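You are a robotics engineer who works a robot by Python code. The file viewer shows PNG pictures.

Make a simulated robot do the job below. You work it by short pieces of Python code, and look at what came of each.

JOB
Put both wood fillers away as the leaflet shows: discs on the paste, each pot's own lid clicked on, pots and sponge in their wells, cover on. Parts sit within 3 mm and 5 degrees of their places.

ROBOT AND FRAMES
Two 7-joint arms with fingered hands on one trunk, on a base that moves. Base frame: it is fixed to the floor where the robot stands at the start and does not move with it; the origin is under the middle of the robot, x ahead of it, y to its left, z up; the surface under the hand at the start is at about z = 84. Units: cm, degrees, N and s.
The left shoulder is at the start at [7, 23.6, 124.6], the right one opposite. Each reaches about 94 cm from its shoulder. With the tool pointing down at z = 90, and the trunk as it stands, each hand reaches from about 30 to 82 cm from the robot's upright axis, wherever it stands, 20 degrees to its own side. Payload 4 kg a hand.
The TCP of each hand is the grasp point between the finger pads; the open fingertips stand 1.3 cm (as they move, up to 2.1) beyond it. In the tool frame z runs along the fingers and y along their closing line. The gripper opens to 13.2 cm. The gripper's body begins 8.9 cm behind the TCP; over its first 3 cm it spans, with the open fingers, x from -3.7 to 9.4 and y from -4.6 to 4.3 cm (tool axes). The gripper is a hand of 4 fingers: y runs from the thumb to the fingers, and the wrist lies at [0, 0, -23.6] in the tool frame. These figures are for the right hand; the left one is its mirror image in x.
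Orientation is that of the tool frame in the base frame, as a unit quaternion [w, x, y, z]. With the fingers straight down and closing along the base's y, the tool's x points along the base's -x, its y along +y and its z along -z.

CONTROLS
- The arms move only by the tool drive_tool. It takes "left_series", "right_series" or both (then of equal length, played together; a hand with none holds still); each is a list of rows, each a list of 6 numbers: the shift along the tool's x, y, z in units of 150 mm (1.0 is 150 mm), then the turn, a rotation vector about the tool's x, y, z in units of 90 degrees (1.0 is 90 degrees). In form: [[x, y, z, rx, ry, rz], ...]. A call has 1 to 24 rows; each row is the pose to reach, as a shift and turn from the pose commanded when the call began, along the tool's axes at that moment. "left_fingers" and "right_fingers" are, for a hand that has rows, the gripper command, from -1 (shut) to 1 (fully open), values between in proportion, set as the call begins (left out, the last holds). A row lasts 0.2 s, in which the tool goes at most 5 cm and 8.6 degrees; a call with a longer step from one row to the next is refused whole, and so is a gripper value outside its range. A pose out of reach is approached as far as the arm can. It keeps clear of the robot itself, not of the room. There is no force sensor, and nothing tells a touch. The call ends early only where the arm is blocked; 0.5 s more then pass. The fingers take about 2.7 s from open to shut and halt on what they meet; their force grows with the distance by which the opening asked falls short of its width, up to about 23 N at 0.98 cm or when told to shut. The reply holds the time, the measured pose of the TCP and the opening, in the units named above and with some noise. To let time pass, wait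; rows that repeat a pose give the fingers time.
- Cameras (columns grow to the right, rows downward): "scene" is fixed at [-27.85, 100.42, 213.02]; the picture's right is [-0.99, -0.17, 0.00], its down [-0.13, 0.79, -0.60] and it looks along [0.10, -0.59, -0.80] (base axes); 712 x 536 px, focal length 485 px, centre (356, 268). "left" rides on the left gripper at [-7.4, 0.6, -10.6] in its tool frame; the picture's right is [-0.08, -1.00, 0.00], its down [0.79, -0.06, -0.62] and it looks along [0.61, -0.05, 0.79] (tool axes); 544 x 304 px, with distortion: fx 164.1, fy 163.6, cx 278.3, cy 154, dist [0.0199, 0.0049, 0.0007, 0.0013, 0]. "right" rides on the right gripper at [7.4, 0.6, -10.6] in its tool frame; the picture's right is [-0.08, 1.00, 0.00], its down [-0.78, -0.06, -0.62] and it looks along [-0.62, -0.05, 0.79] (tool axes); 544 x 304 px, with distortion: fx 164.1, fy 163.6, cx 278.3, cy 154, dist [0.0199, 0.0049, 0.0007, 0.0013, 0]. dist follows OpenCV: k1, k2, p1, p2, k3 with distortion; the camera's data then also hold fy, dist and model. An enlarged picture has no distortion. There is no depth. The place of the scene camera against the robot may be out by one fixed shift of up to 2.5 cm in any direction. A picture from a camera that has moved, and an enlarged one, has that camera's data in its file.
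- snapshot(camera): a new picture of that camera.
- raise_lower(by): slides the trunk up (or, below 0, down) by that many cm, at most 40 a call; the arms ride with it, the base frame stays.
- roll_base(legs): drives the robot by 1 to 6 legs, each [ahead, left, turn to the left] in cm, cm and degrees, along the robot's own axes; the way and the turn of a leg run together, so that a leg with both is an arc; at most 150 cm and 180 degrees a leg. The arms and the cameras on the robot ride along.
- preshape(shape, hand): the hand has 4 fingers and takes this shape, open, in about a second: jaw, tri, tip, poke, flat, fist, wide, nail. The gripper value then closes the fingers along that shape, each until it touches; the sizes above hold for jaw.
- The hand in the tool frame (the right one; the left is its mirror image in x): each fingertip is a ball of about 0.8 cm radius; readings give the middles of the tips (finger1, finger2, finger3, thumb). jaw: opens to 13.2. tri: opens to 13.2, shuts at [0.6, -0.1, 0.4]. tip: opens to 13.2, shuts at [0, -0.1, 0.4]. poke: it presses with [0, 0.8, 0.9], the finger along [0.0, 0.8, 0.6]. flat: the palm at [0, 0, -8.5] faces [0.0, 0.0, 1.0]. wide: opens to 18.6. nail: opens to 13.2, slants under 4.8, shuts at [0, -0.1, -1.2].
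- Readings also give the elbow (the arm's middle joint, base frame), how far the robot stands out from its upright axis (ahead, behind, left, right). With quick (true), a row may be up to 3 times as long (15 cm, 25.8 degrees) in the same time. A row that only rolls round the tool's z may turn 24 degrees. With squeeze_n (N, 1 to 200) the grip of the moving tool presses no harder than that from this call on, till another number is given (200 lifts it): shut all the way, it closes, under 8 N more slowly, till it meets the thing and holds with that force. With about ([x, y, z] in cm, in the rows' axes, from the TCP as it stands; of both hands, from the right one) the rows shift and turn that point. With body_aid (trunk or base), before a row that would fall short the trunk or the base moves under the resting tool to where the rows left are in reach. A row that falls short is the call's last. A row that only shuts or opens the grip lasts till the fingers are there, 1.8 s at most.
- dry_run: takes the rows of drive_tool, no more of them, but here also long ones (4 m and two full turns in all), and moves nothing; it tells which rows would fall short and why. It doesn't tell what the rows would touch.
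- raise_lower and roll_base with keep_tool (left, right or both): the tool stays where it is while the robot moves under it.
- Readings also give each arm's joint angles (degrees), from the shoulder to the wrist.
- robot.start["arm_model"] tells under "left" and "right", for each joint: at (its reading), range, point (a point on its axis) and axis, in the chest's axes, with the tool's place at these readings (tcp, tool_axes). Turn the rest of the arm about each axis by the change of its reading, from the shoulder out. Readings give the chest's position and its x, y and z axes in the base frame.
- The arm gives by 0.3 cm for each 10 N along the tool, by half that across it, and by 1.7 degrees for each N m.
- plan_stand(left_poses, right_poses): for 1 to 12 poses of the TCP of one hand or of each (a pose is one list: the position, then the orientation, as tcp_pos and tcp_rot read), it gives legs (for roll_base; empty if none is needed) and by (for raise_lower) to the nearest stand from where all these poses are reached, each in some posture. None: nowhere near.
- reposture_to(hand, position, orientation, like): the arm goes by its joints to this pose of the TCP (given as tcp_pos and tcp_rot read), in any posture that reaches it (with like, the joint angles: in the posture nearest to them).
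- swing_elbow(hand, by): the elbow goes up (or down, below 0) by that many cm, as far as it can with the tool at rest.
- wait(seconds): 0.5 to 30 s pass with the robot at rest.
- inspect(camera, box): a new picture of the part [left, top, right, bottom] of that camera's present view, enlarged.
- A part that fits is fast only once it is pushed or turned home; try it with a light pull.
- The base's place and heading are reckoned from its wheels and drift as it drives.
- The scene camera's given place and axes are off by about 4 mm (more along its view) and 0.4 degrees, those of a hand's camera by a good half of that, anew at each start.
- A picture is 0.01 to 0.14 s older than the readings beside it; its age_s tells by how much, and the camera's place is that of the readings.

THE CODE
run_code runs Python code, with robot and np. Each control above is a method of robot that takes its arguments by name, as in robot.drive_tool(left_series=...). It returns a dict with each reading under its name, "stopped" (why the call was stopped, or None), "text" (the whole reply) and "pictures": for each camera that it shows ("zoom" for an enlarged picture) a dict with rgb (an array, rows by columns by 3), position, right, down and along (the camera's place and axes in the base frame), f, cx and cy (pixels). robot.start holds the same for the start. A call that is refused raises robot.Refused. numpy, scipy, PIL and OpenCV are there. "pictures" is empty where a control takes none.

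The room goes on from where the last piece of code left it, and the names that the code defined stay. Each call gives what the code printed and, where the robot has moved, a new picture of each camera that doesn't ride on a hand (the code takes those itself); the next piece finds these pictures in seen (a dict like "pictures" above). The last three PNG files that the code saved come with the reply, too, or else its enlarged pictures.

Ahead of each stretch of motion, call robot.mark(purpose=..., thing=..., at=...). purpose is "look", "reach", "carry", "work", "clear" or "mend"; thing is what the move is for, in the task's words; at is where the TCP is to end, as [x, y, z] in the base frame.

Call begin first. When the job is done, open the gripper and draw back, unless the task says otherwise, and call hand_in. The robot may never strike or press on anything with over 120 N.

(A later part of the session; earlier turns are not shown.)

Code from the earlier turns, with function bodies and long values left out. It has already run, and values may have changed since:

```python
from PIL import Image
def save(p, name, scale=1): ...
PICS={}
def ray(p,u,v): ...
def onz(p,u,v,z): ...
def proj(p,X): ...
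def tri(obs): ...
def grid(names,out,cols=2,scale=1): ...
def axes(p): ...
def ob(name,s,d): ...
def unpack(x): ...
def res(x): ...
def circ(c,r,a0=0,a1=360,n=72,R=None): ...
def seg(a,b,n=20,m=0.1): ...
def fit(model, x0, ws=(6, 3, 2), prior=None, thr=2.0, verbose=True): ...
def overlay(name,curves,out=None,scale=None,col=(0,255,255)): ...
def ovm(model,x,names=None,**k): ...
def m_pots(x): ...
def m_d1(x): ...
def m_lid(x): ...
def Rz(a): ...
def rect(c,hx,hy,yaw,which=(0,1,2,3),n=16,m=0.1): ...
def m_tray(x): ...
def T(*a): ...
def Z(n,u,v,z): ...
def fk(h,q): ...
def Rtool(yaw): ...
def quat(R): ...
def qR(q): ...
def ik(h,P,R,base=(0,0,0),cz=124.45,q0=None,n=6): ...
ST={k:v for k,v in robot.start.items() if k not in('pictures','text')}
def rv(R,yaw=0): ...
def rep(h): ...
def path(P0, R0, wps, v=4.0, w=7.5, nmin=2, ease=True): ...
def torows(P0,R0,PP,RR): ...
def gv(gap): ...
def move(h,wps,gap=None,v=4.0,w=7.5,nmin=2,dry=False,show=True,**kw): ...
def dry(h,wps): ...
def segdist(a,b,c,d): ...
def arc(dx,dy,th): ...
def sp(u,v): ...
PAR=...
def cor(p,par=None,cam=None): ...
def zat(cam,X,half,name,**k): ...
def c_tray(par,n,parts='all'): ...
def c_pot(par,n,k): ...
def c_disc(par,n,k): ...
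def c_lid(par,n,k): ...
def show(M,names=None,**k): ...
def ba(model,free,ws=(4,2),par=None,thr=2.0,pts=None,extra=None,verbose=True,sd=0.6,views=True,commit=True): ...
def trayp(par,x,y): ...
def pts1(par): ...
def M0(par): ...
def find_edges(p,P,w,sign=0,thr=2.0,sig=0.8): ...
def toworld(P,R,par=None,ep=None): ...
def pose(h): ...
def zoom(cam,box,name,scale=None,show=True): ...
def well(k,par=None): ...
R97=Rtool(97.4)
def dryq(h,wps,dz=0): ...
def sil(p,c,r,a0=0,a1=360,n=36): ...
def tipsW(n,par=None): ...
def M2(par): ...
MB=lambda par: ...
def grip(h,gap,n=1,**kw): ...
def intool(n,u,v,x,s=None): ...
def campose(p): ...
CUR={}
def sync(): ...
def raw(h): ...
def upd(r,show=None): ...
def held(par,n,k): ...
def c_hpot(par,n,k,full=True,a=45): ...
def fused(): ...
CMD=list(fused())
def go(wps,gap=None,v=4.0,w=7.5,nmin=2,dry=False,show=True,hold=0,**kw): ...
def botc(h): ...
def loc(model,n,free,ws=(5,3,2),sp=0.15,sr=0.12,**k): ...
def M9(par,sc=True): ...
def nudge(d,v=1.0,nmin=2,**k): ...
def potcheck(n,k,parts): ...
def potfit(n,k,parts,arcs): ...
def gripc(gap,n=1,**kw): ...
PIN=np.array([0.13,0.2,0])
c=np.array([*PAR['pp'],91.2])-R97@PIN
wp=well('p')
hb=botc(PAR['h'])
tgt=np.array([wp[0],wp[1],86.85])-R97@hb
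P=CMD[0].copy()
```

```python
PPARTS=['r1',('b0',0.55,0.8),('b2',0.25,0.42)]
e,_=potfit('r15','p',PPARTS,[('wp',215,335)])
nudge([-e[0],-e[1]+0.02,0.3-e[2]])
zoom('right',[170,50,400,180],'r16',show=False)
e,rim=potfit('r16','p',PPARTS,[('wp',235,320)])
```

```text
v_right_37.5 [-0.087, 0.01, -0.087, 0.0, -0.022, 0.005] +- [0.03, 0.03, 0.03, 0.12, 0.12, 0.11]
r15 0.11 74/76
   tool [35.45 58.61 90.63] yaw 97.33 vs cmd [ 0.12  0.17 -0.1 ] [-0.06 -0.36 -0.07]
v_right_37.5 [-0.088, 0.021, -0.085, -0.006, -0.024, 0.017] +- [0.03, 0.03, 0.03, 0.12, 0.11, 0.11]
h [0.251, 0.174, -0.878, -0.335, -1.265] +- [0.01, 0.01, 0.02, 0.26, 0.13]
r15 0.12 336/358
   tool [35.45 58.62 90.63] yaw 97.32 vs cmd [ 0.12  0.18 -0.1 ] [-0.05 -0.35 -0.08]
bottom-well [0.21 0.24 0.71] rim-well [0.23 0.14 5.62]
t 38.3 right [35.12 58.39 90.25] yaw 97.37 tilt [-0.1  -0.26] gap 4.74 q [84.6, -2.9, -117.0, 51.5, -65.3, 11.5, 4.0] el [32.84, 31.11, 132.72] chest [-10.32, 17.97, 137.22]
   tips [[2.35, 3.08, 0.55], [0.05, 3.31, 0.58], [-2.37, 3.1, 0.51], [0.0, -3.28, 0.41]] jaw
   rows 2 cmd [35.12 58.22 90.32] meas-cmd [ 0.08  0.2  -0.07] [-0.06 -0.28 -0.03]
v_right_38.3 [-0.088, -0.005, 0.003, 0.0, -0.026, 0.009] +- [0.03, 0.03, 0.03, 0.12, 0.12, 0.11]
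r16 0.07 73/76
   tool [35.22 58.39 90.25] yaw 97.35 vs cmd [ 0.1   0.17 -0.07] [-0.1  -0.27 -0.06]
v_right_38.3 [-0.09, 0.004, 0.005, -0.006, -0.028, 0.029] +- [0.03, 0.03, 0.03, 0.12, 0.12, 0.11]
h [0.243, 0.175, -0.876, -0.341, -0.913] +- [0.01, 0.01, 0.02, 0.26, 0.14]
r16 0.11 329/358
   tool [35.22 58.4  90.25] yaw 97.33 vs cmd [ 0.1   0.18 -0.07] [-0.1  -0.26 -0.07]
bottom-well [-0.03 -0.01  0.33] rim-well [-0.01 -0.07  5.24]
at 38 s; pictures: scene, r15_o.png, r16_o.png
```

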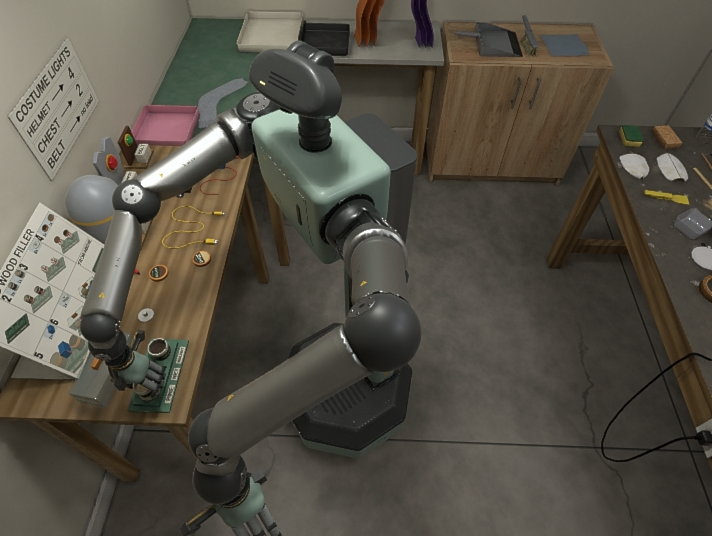

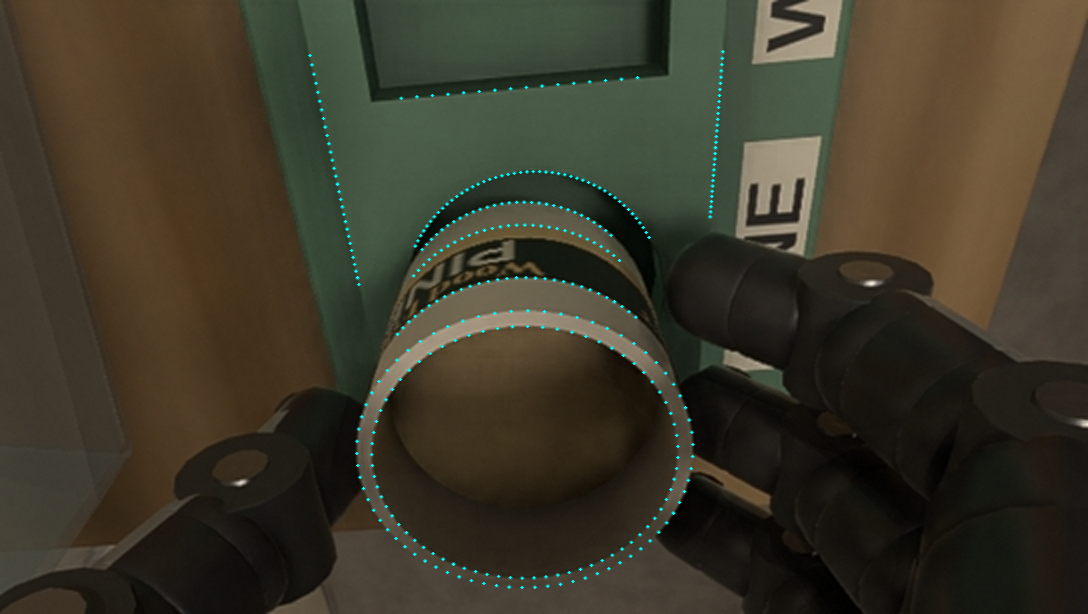

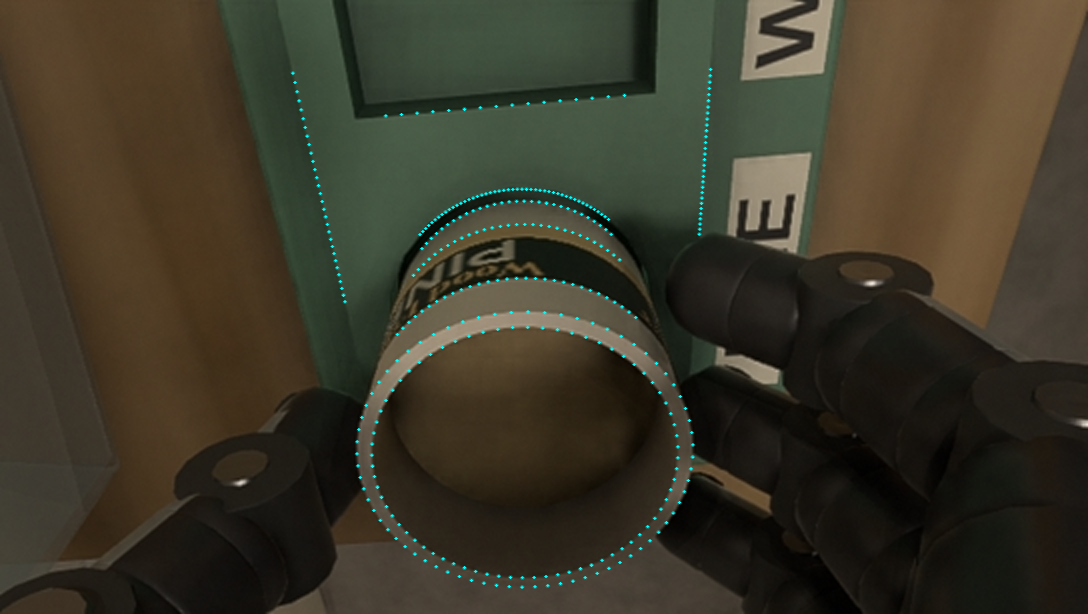

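```python
nudge([0.02,0.03,-1.5],v=0.45)
zoom('right',[170,50,400,180],'r17',show=False)
e,rim=potfit('r17','p',PPARTS,[])
```

```text
t 39.6 right [35.15 58.39 88.72] yaw 97.39 tilt [-0.01 -0.35] gap 4.74 q [83.0, -3.9, -117.9, 48.9, -64.2, 11.6, 3.1] el [32.31, 31.35, 131.88] chest [-10.34, 17.96, 137.23]
   tips [[2.35, 3.08, 0.55], [0.05, 3.31, 0.58], [-2.37, 3.1, 0.51], [0.0, -3.28, 0.41]] jaw
   rows 5 cmd [35.14 58.25 88.82] meas-cmd [0.02 0.15 0.02] [ 0.   -0.34 -0.02]
v_right_39.6 [-0.145, 0.112, -0.07, -0.013, -0.028, -0.001] +- [0.03, 0.03, 0.03, 0.12, 0.12, 0.11]
r17 0.14 63/76
   tool [35.29 58.44 88.84] yaw 97.37 vs cmd [0.16 0.19 0.02] [ 0.01 -0.37 -0.03]
v_right_39.6 [-0.142, 0.107, -0.059, -0.014, -0.03, 0.003] +- [0.03, 0.03, 0.03, 0.12, 0.12, 0.11]
h [0.221, 0.169, -0.957, -0.383, 0.127] +- [0.01, 0.01, 0.02, 0.34, 0.2]
r17 0.10 259/310
   tool [35.29 58.45 88.83] yaw 97.37 vs cmd [0.15 0.2  0.01] [ 0.01 -0.37 -0.03]
bottom-well [ 0.06 -0.02 -1.01] rim-well [ 0.06 -0.01  3.9 ]
at 40 s; pictures: scene, r17_o.png
```

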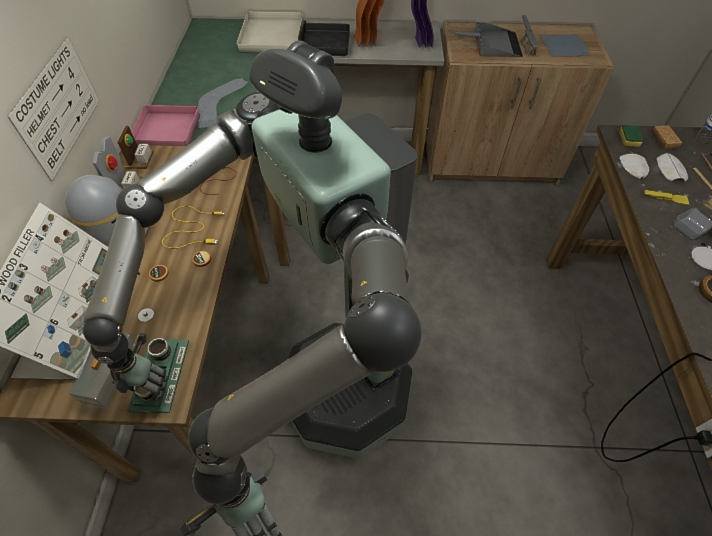

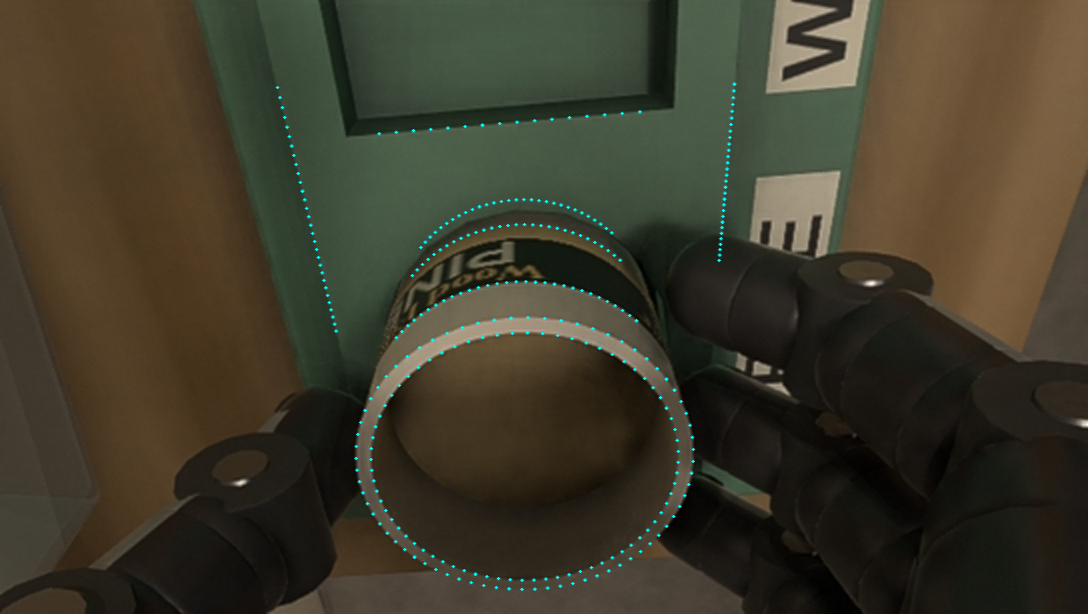

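```python
robot.mark(purpose='clear',thing='pine pot',at=[float(CMD[0][0]),float(CMD[0][1]),94.0])
r=upd(robot.preshape(shape='tip',hand='right'),'right')
save(CUR['p'],'r.png',2); zat('scene',[35,58,92],50,'s18')
```

```text
t 40.5 right [35.1  58.36 88.66] yaw 97.41 tilt [-0.04 -0.31] gap 13.14 q [83.0, -3.9, -117.9, 48.9, -64.2, 11.6, 3.1] el [32.39, 31.42, 131.44] chest [-10.34, 17.97, 137.22]
   tips [[2.29, 9.94, -0.86], [0.07, 7.29, 0.54], [-2.35, 9.88, -0.92], [-0.05, -7.29, 0.52]] tip
at 40 s; pictures: scene, r.png, s18.png
```

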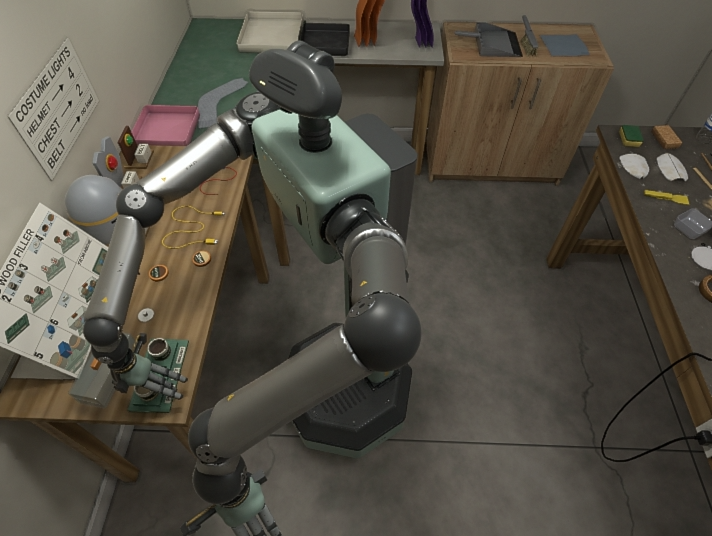

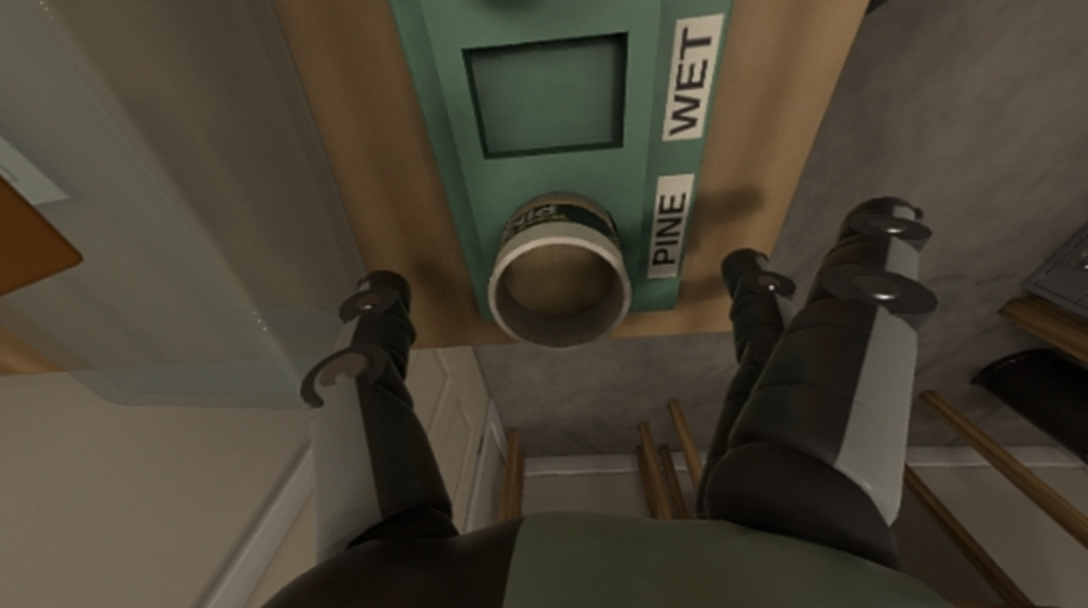

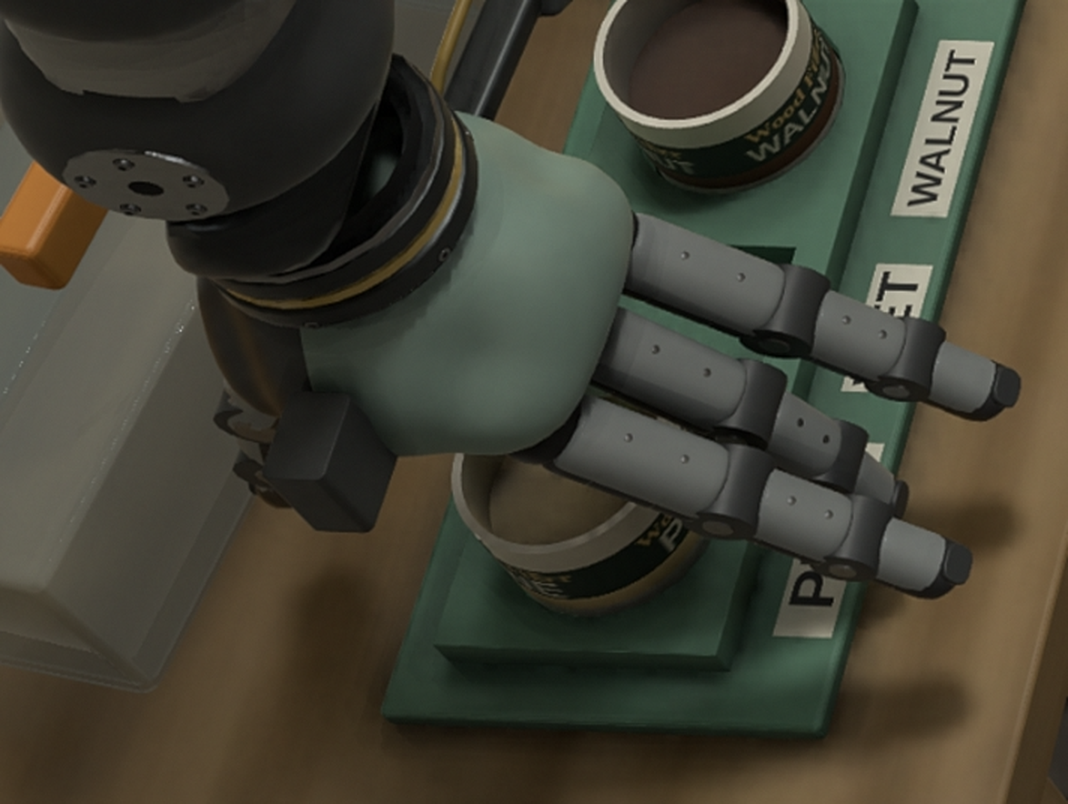

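```python
PIN=np.array([0.17,0.19,0])
c=np.array([*PAR['d1'],88.2])-R97@PIN
robot.mark(purpose='reach',thing='disc',at=[float(c[0]),float(c[1]),85.6])
go([(CMD[0]+[0.1,-0.4,4.0],R97),((40,45,94.6),R97),(c+[-1.2,1.8,3.6],R97),(c,R97)],gap=2.8,v=3.2)
zoom('right',[200,50,370,180],'r19',show=False); zat('scene',[*PAR['d1'],87],28,'s19',show=False)
loc(lambda par:c_disc(par,'r19','d1'),'r19',[],ws=(8,4,2))
P,R=held(PAR,'r19',None); tips=np.array(ST['right_fingertips'])
for n in('r19','s19'):
    p=cor(PICS[n]); overlay(n,[m[1] for m in c_disc(PAR,n,'d1')]+[sil(p,P+R@(tips[i]+[0.17,0.15,-0.2]),r) for i,r in((1,.75),(3,.9))])
```

```text
t 44.4 right [47.25 35.05 88.22] yaw 97.23 tilt [-0.03 -0.35] gap 2.81 q [88.6, 37.5, -121.4, 87.8, -57.7, -0.3, -3.6] el [44.72, 10.45, 135.08] chest [-10.18, 17.64, 137.32]
   tips [[2.33, 10.28, -1.19], [0.01, 2.12, 0.51], [-2.35, 9.88, -0.92], [0.03, -2.41, 0.34]] tip
   rows 14 cmd [47.36 34.97 88.2 ] meas-cmd [-0.05  0.05  0.06] [-0.01 -0.34 -0.12]
v_right_44.4 [-0.028, -0.098, -0.013, 0.019, -0.004, -0.001] +- [0.04, 0.04, 0.05, 0.12, 0.12, 0.12]
r19 0.05 72/72
   tool [47.28 34.96 88.17] yaw 97.23 vs cmd [-0.08 -0.01 -0.03] [-0.05 -0.36 -0.17]
at 44 s; pictures: scene, r19_o.png, s19_o.png
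```

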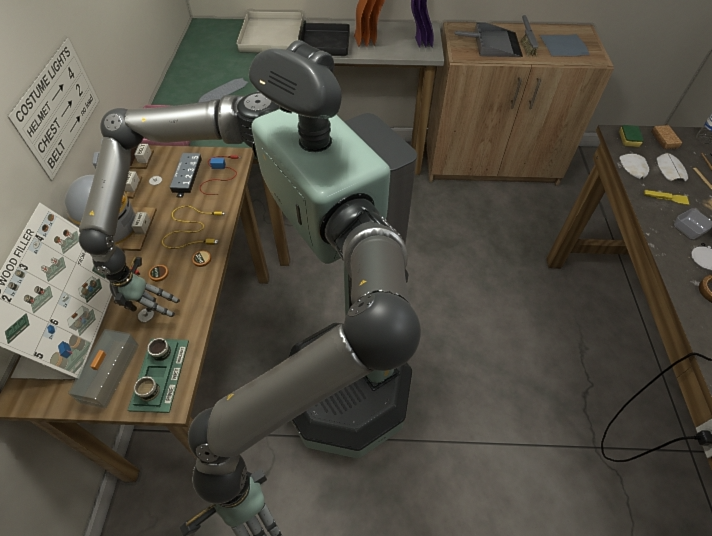

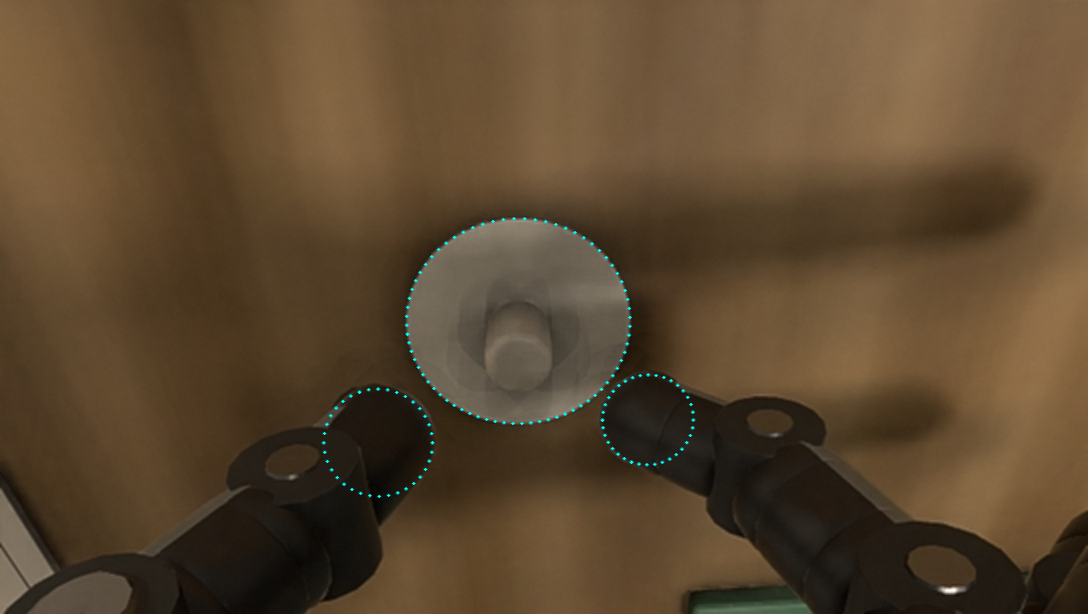

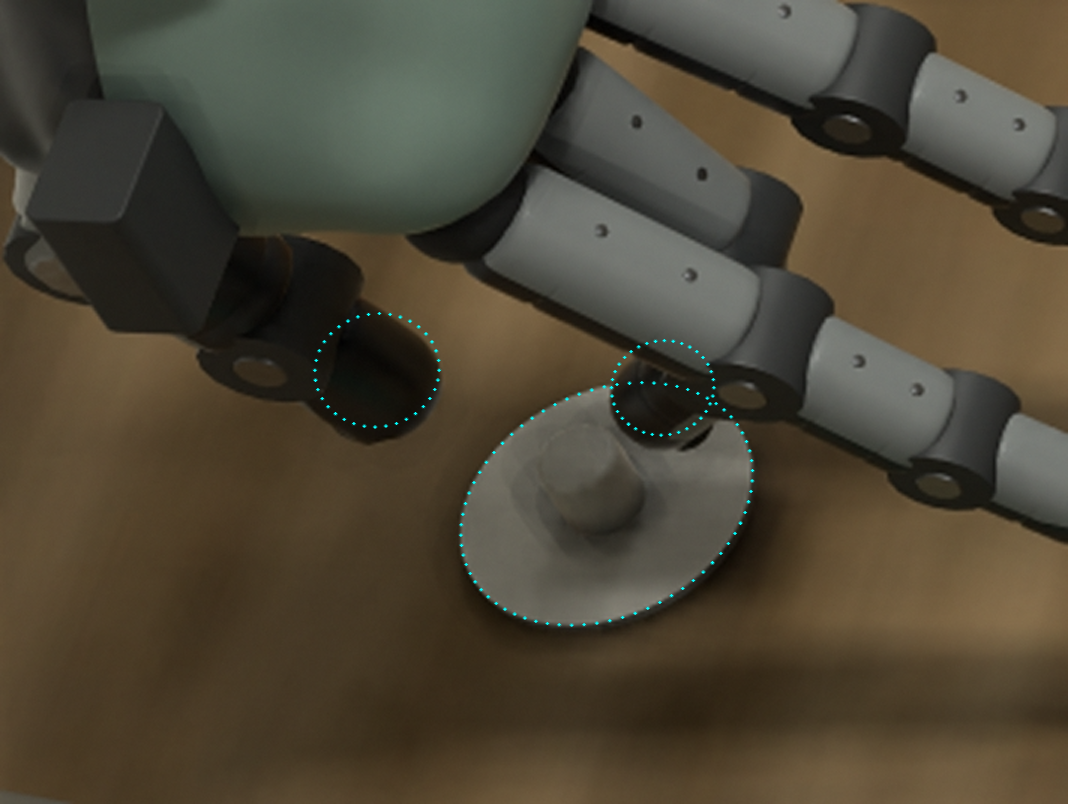

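```python
PIN=np.array([0.13,0.17,0])
PAR['knob']=np.array([1.35,0.6,0.5])
def c_hdisc(par,n,k,arc=(0,360),knob=False):
    c,R=held(par,n,k); M=[(n,circ(c,par['ddim'][1],*arc,60,R=R),0)]
    if knob: M+=[(n,circ(c+R[:,2]*par['knob'][0],par['knob'][1],-70,70,24,R=R),0),(n,circ(c,par['knob'][1],110,250,24,R=R),0)]
    return M
P,R=held(PAR,'r19',None)
d=np.array([*PAR['d1'],85.5])-R97@PIN-P; print(d)
nudge(d,v=1.0)
zoom('right',[215,80,355,180],'r20',show=False)
PAR['h']=np.array([0.13,0.17,1.31,0,0])
ba(lambda par:c_hdisc(par,'r20','h',(115,245))+c_hdisc(par,'r20','h',(-50,50)),['h'],ws=(8,5,2),views=False)
show(c_hdisc(PAR,'r20','h',knob=True))
```

```text
[ 0.07 -0.03 -2.67]
t 45.4 right [47.39 35.   85.76] yaw 97.24 tilt [-0.14 -0.21] gap 2.85 q [85.6, 36.2, -121.8, 84.3, -55.4, -0.7, -5.1] el [44.7, 10.95, 133.22] chest [-10.18, 17.65, 137.33]
   tips [[2.33, 10.28, -1.19], [0.01, 2.12, 0.51], [-2.35, 9.88, -0.92], [0.03, -2.41, 0.34]] tip
   rows 4 cmd [47.43 34.94 85.53] meas-cmd [0.01 0.08 0.23] [-0.11 -0.22 -0.12]
h [0.097, 0.256, 1.368, -0.327, -0.056] +- [0.04, 0.01, 0.07, 0.49, 0.71]
r20 0.08 119/120
at 45 s; pictures: scene, r20_o.png
```

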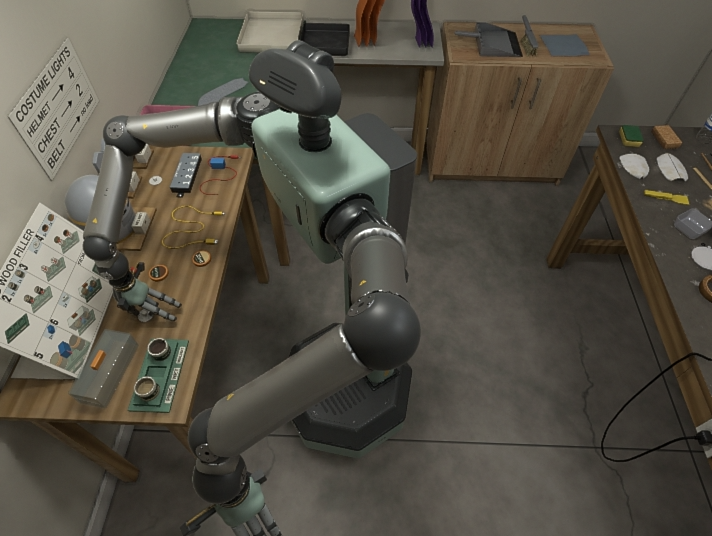

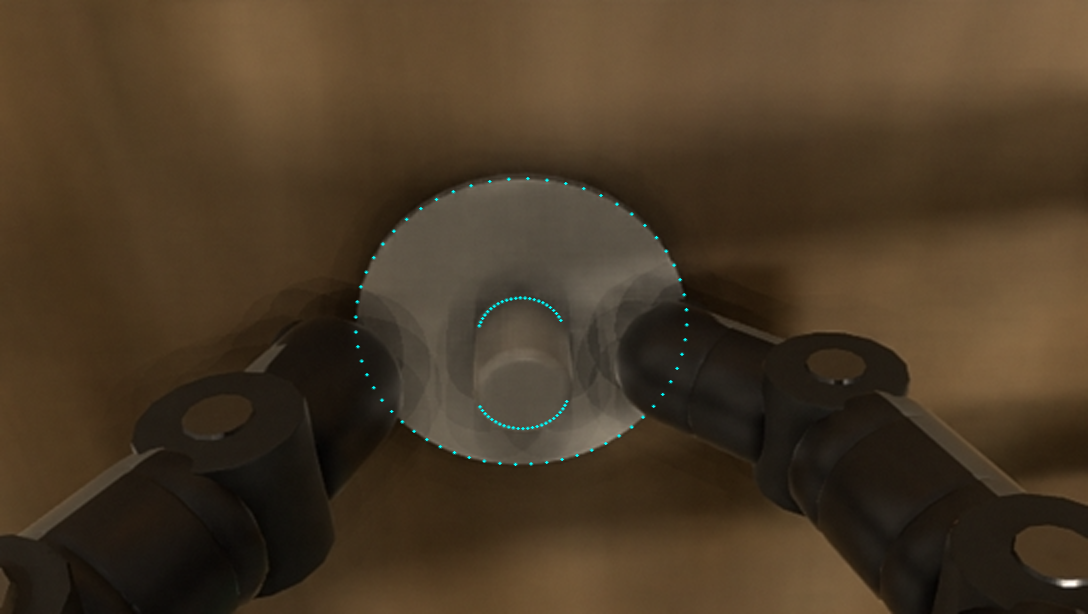

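```python
gripc(0.75,squeeze_n=2.5)
zoom('right',[215,80,355,180],'r21',show=False)
DM=lambda n:(lambda par:c_hdisc(par,n,'h',(115,245))+c_hdisc(par,n,'h',(-45,45)))
ba(DM('r21'),['h'],ws=(8,5,2),views=False)
show(c_hdisc(PAR,'r21','h',knob=True))
```

```text
t 46.5 right [47.39 35.03 85.72] yaw 97.24 tilt [-0.07 -0.27] gap 1.65 q [85.5, 36.2, -121.7, 84.3, -55.3, -0.8, -5.2] el [44.47, 11.0, 133.37] chest [-10.2, 17.64, 137.32]
   tips [[2.24, 10.05, -1.02], [0.04, 1.5, 0.5], [-2.31, 9.79, -0.84], [0.01, -1.94, 0.37]] tip
h [0.102, 0.275, 1.344, -0.564, -0.059] +- [0.04, 0.01, 0.07, 0.56, 0.73]
r21 0.08 114/120
at 47 s; pictures: scene, r21_o.png
```

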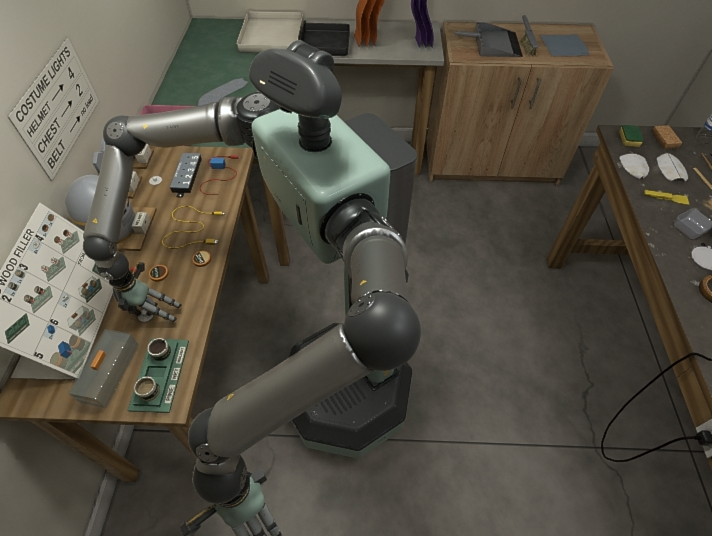

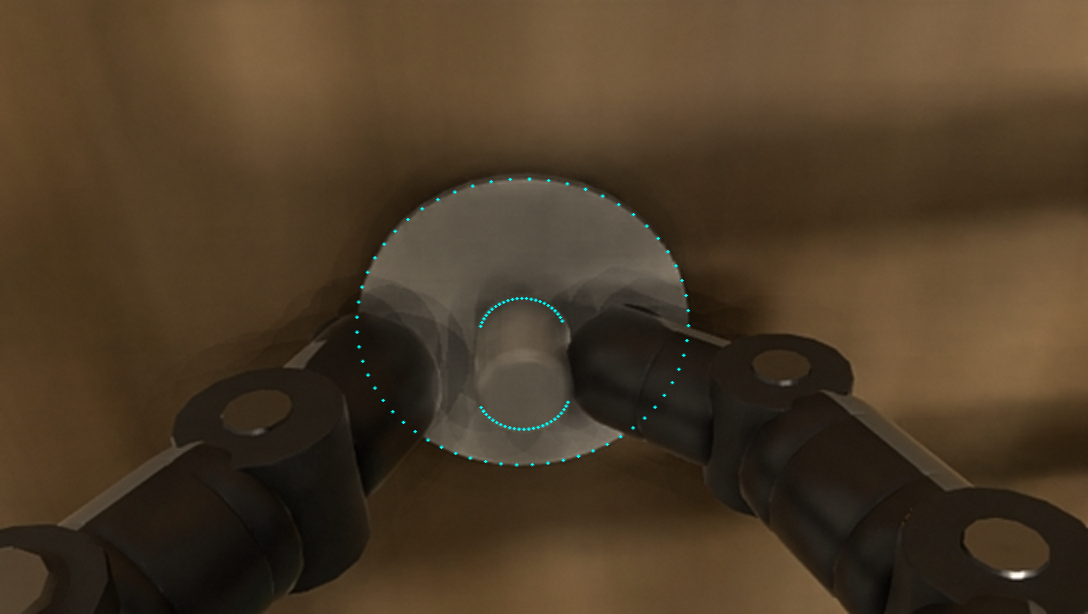

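```python
upd(robot.wait(seconds=1.2),'right')
zoom('right',[215,80,355,180],'r22',show=False)
ba(DM('r22'),['h'],ws=(8,5,2),views=False)
show(c_hdisc(PAR,'r22','h',knob=True))
```

```text
t 47.7 right [47.39 35.03 85.73] yaw 97.25 tilt [-0.07 -0.31] gap 1.65 q [85.5, 36.2, -121.8, 84.4, -55.3, -0.9, -5.1] el [44.47, 11.0, 133.37] chest [-10.2, 17.64, 137.32]
   tips [[2.35, 9.4, -0.5], [0.04, 1.5, 0.5], [-2.31, 9.34, -0.51], [0.01, -1.94, 0.37]] tip
h [0.112, 0.339, 1.328, -0.537, 0.101] +- [0.04, 0.01, 0.08, 0.56, 0.74]
r22 0.08 113/120
at 48 s; pictures: scene, r22_o.png
```

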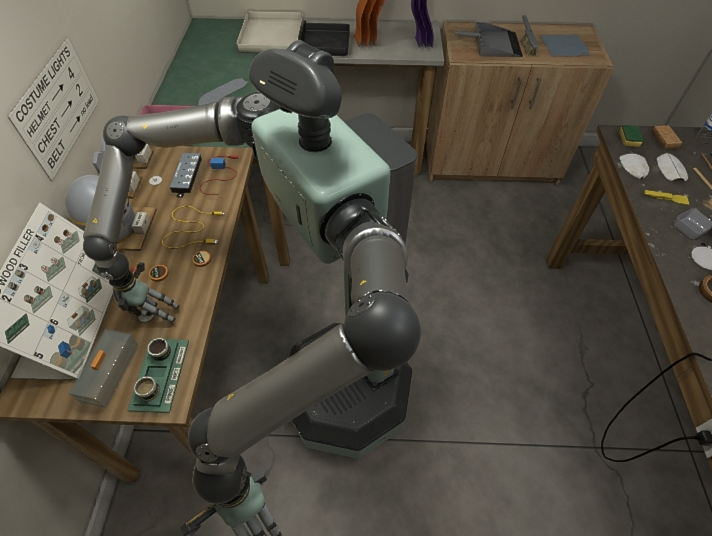

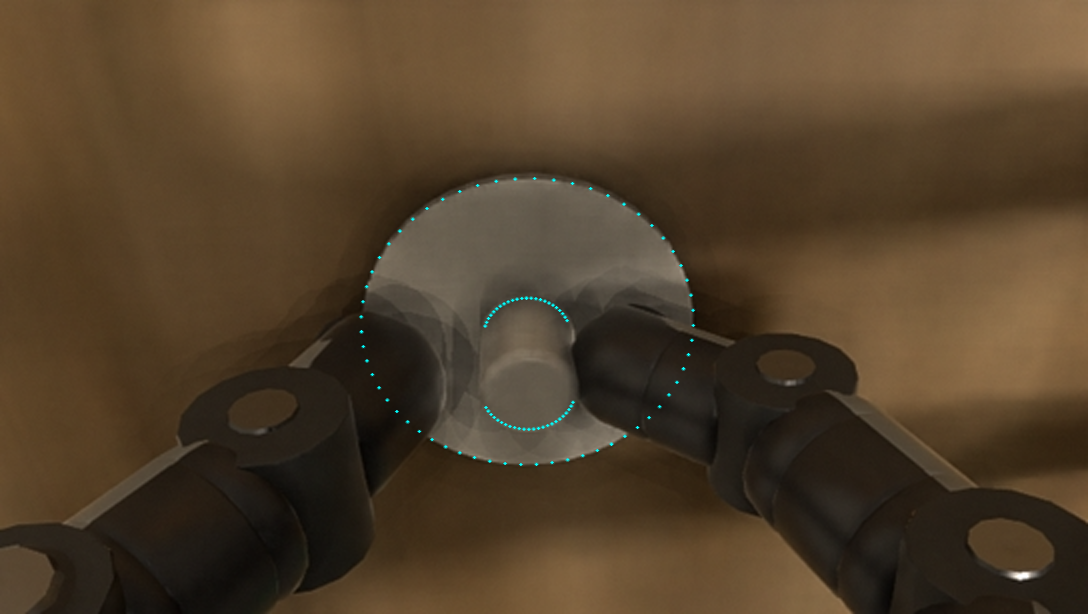

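```python
nudge([0,0,0.13],nmin=1,hold=4)
zoom('right',[215,80,355,180],'r23',show=False)
ba(DM('r23'),['h'],ws=(8,5,2),views=False)
show(c_hdisc(PAR,'r23','h',knob=True))
```

```text
t 48.8 right [47.5  34.96 85.77] yaw 97.23 tilt [ 0.01 -0.25] gap 1.64 q [85.7, 36.2, -121.7, 84.4, -55.4, -0.7, -5.2] el [44.71, 10.94, 133.39] chest [-10.18, 17.65, 137.32]
   tips [[2.35, 9.4, -0.5], [0.04, 1.5, 0.5], [-2.31, 9.34, -0.51], [-0.01, -1.79, 0.41]] tip
   rows 5 cmd [47.43 34.94 85.66] meas-cmd [0.13 0.04 0.13] [ 0.02 -0.28 -0.12]
h [0.045, 0.361, 1.527, -0.533, -2.905] +- [0.04, 0.01, 0.08, 0.67, 0.97]
r23 0.15 103/120
at 49 s; pictures: scene, r23_o.png
```

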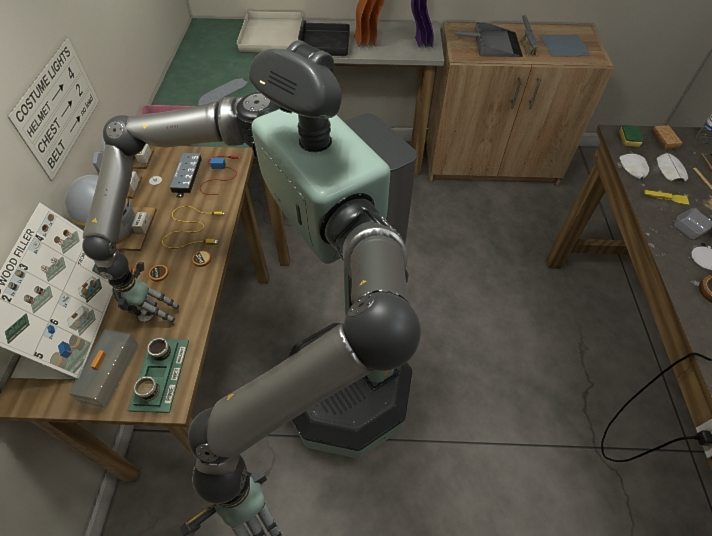

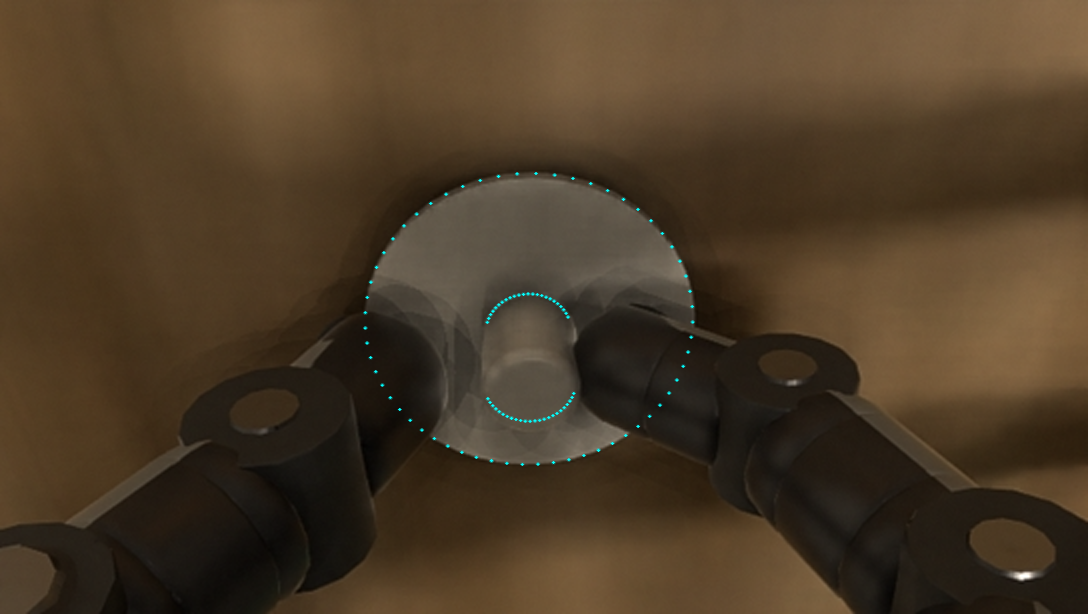

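```python
PAR['h']=np.array([0.112,0.36,1.33,-0.5,0.1])
for n in('r22','r23'):
    ba(DM(n),['h'],ws=(1.5,1.5),views=False)
p=zoom('right',[245,112,315,160],'r23b',show=False)
im=(np.clip(p['rgb']/255.*2.2,0,1)**0.8*255).astype(np.uint8); Image.fromarray(im).resize((1088,614),Image.LANCZOS).save('a.png')
p=zat('scene',[*PAR['d1'],85],16,'s23',show=False)
im=(np.clip(p['rgb']/255.*2.0,0,1)**0.8*255).astype(np.uint8); Image.fromarray(im).resize((1068,804),Image.LANCZOS).save('b.png')
show(c_disc(PAR,'s23','d1'))
```

```text
h [0.11, 0.34, 1.332, -0.511, 0.065] +- [0.04, 0.01, 0.08, 0.56, 0.75]
r22 0.08 112/120
h [0.108, 0.367, 1.348, -0.559, -0.057] +- [0.04, 0.01, 0.07, 0.59, 0.74]
r23 0.06 101/120
at 49 s; pictures: a.png, b.png, s23_o.png
```

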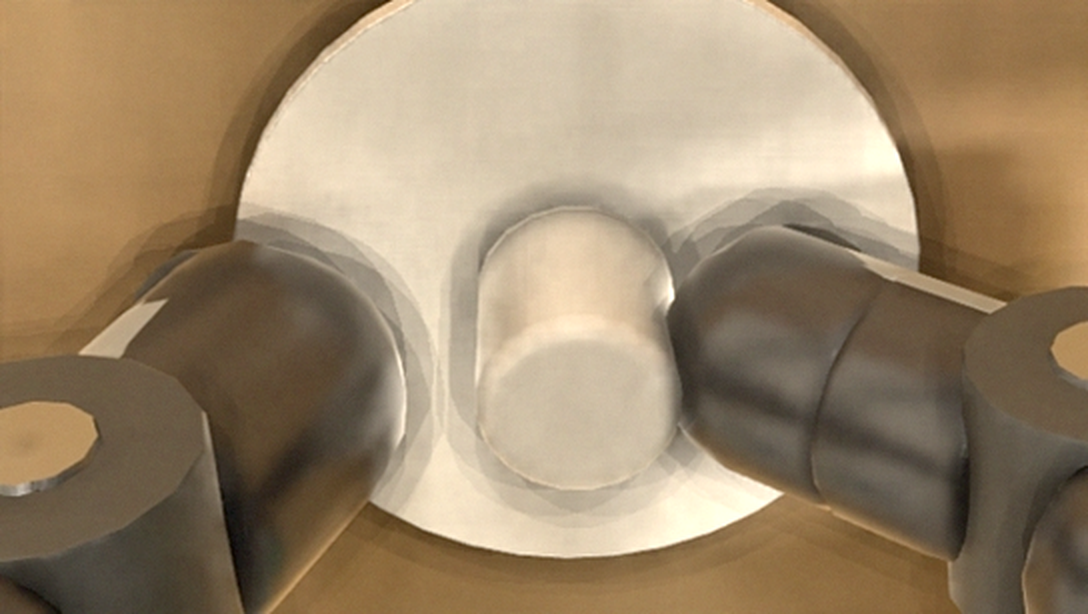

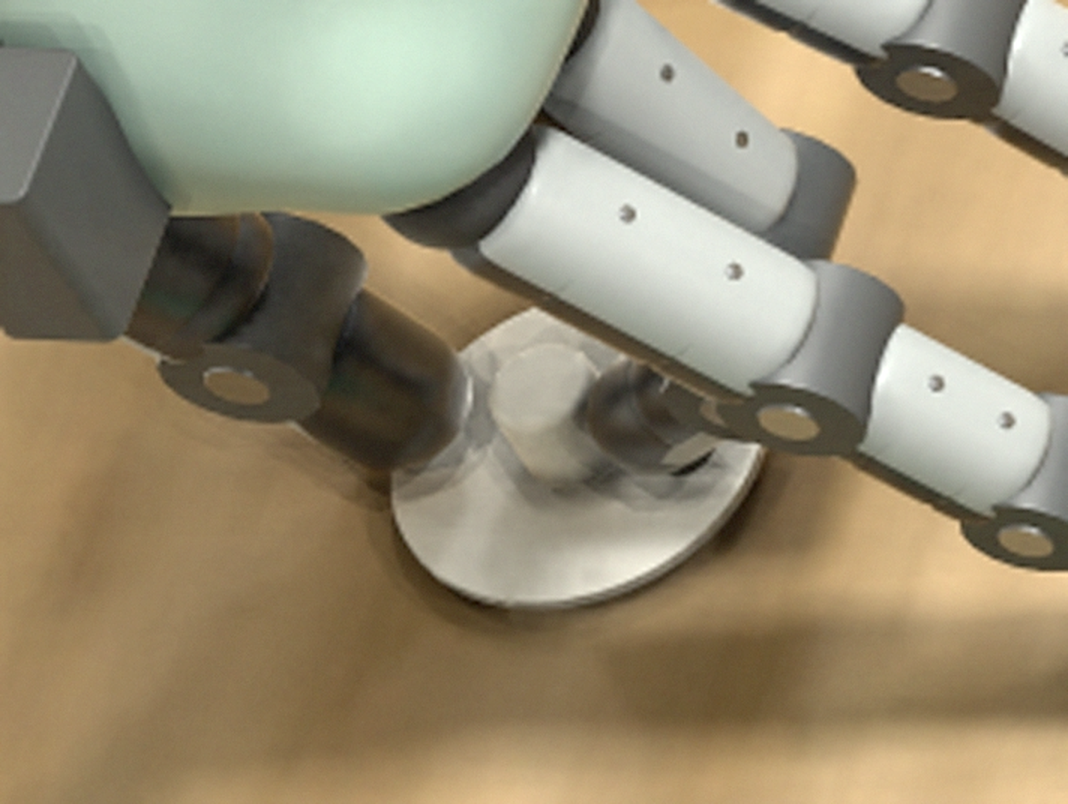

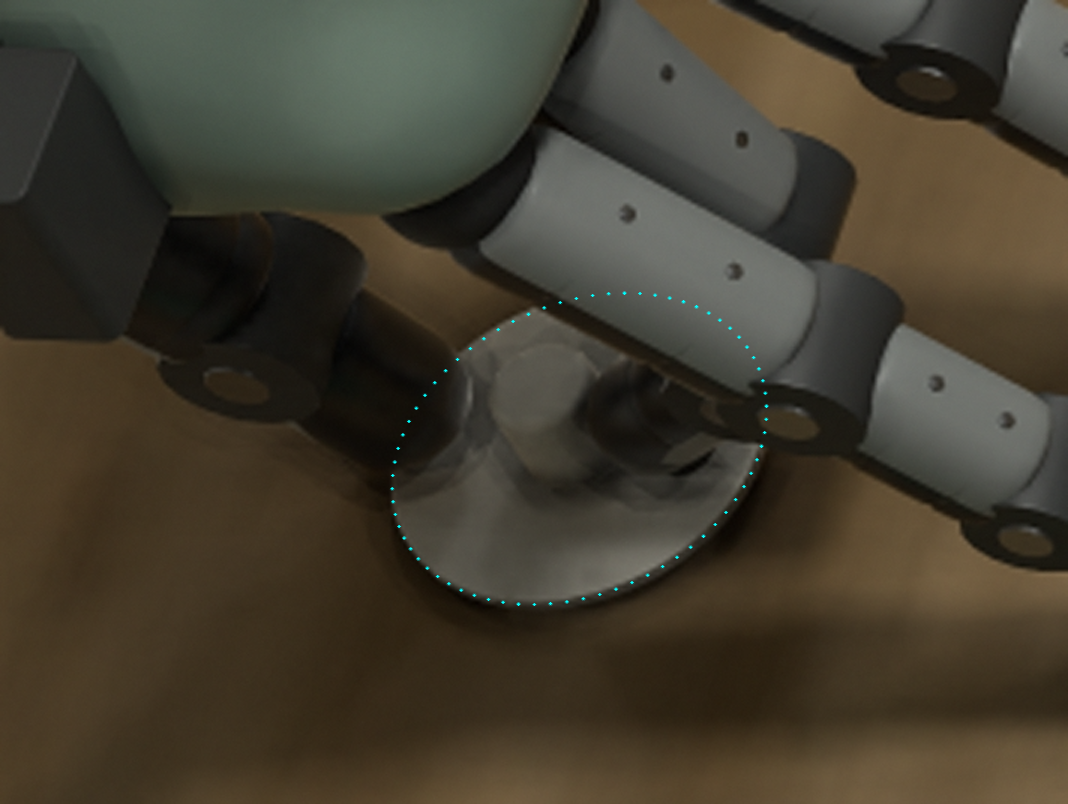

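```python
nudge([0,0,0.15],nmin=1,hold=4)
def bright(p,out,g=2.0):
    im=(np.clip(p['rgb']/255.*g,0,1)**0.8*255).astype(np.uint8); s=1.5 if p['cam']=='scene' else 2
    Image.fromarray(im).resize((int(im.shape[1]*s),int(im.shape[0]*s)),Image.LANCZOS).save(out)
zoom('right',[215,80,355,180],'r24',show=False)
ba(DM('r24'),['h'],ws=(2.5,1.5,1.5),views=False)
show(c_hdisc(PAR,'r24','h',knob=True))
bright(zoom('right',[245,112,315,160],'r24b',show=False),'a.png')
zat('scene',[*PAR['d1'],85],16,'s24',show=False); show(c_disc(PAR,'s24','d1'))
```

```text
t 49.9 right [47.36 35.09 85.87] yaw 97.18 tilt [-0.04 -0.3 ] gap 1.64 q [85.8, 36.3, -121.6, 84.7, -55.6, -0.8, -5.0] el [44.71, 10.94, 133.39] chest [-10.18, 17.65, 137.32]
   tips [[2.35, 9.4, -0.5], [0.04, 1.5, 0.5], [-2.31, 9.34, -0.51], [-0.01, -1.79, 0.41]] tip
   rows 5 cmd [47.43 34.94 85.81] meas-cmd [0.01 0.05 0.09] [-0.02 -0.31 -0.16]
h [0.062, 0.366, 1.508, -0.338, -2.942] +- [0.04, 0.01, 0.08, 0.65, 0.84]
r24 0.12 111/120
at 50 s; pictures: scene, r24_o.png, a.png, s24_o.png
```

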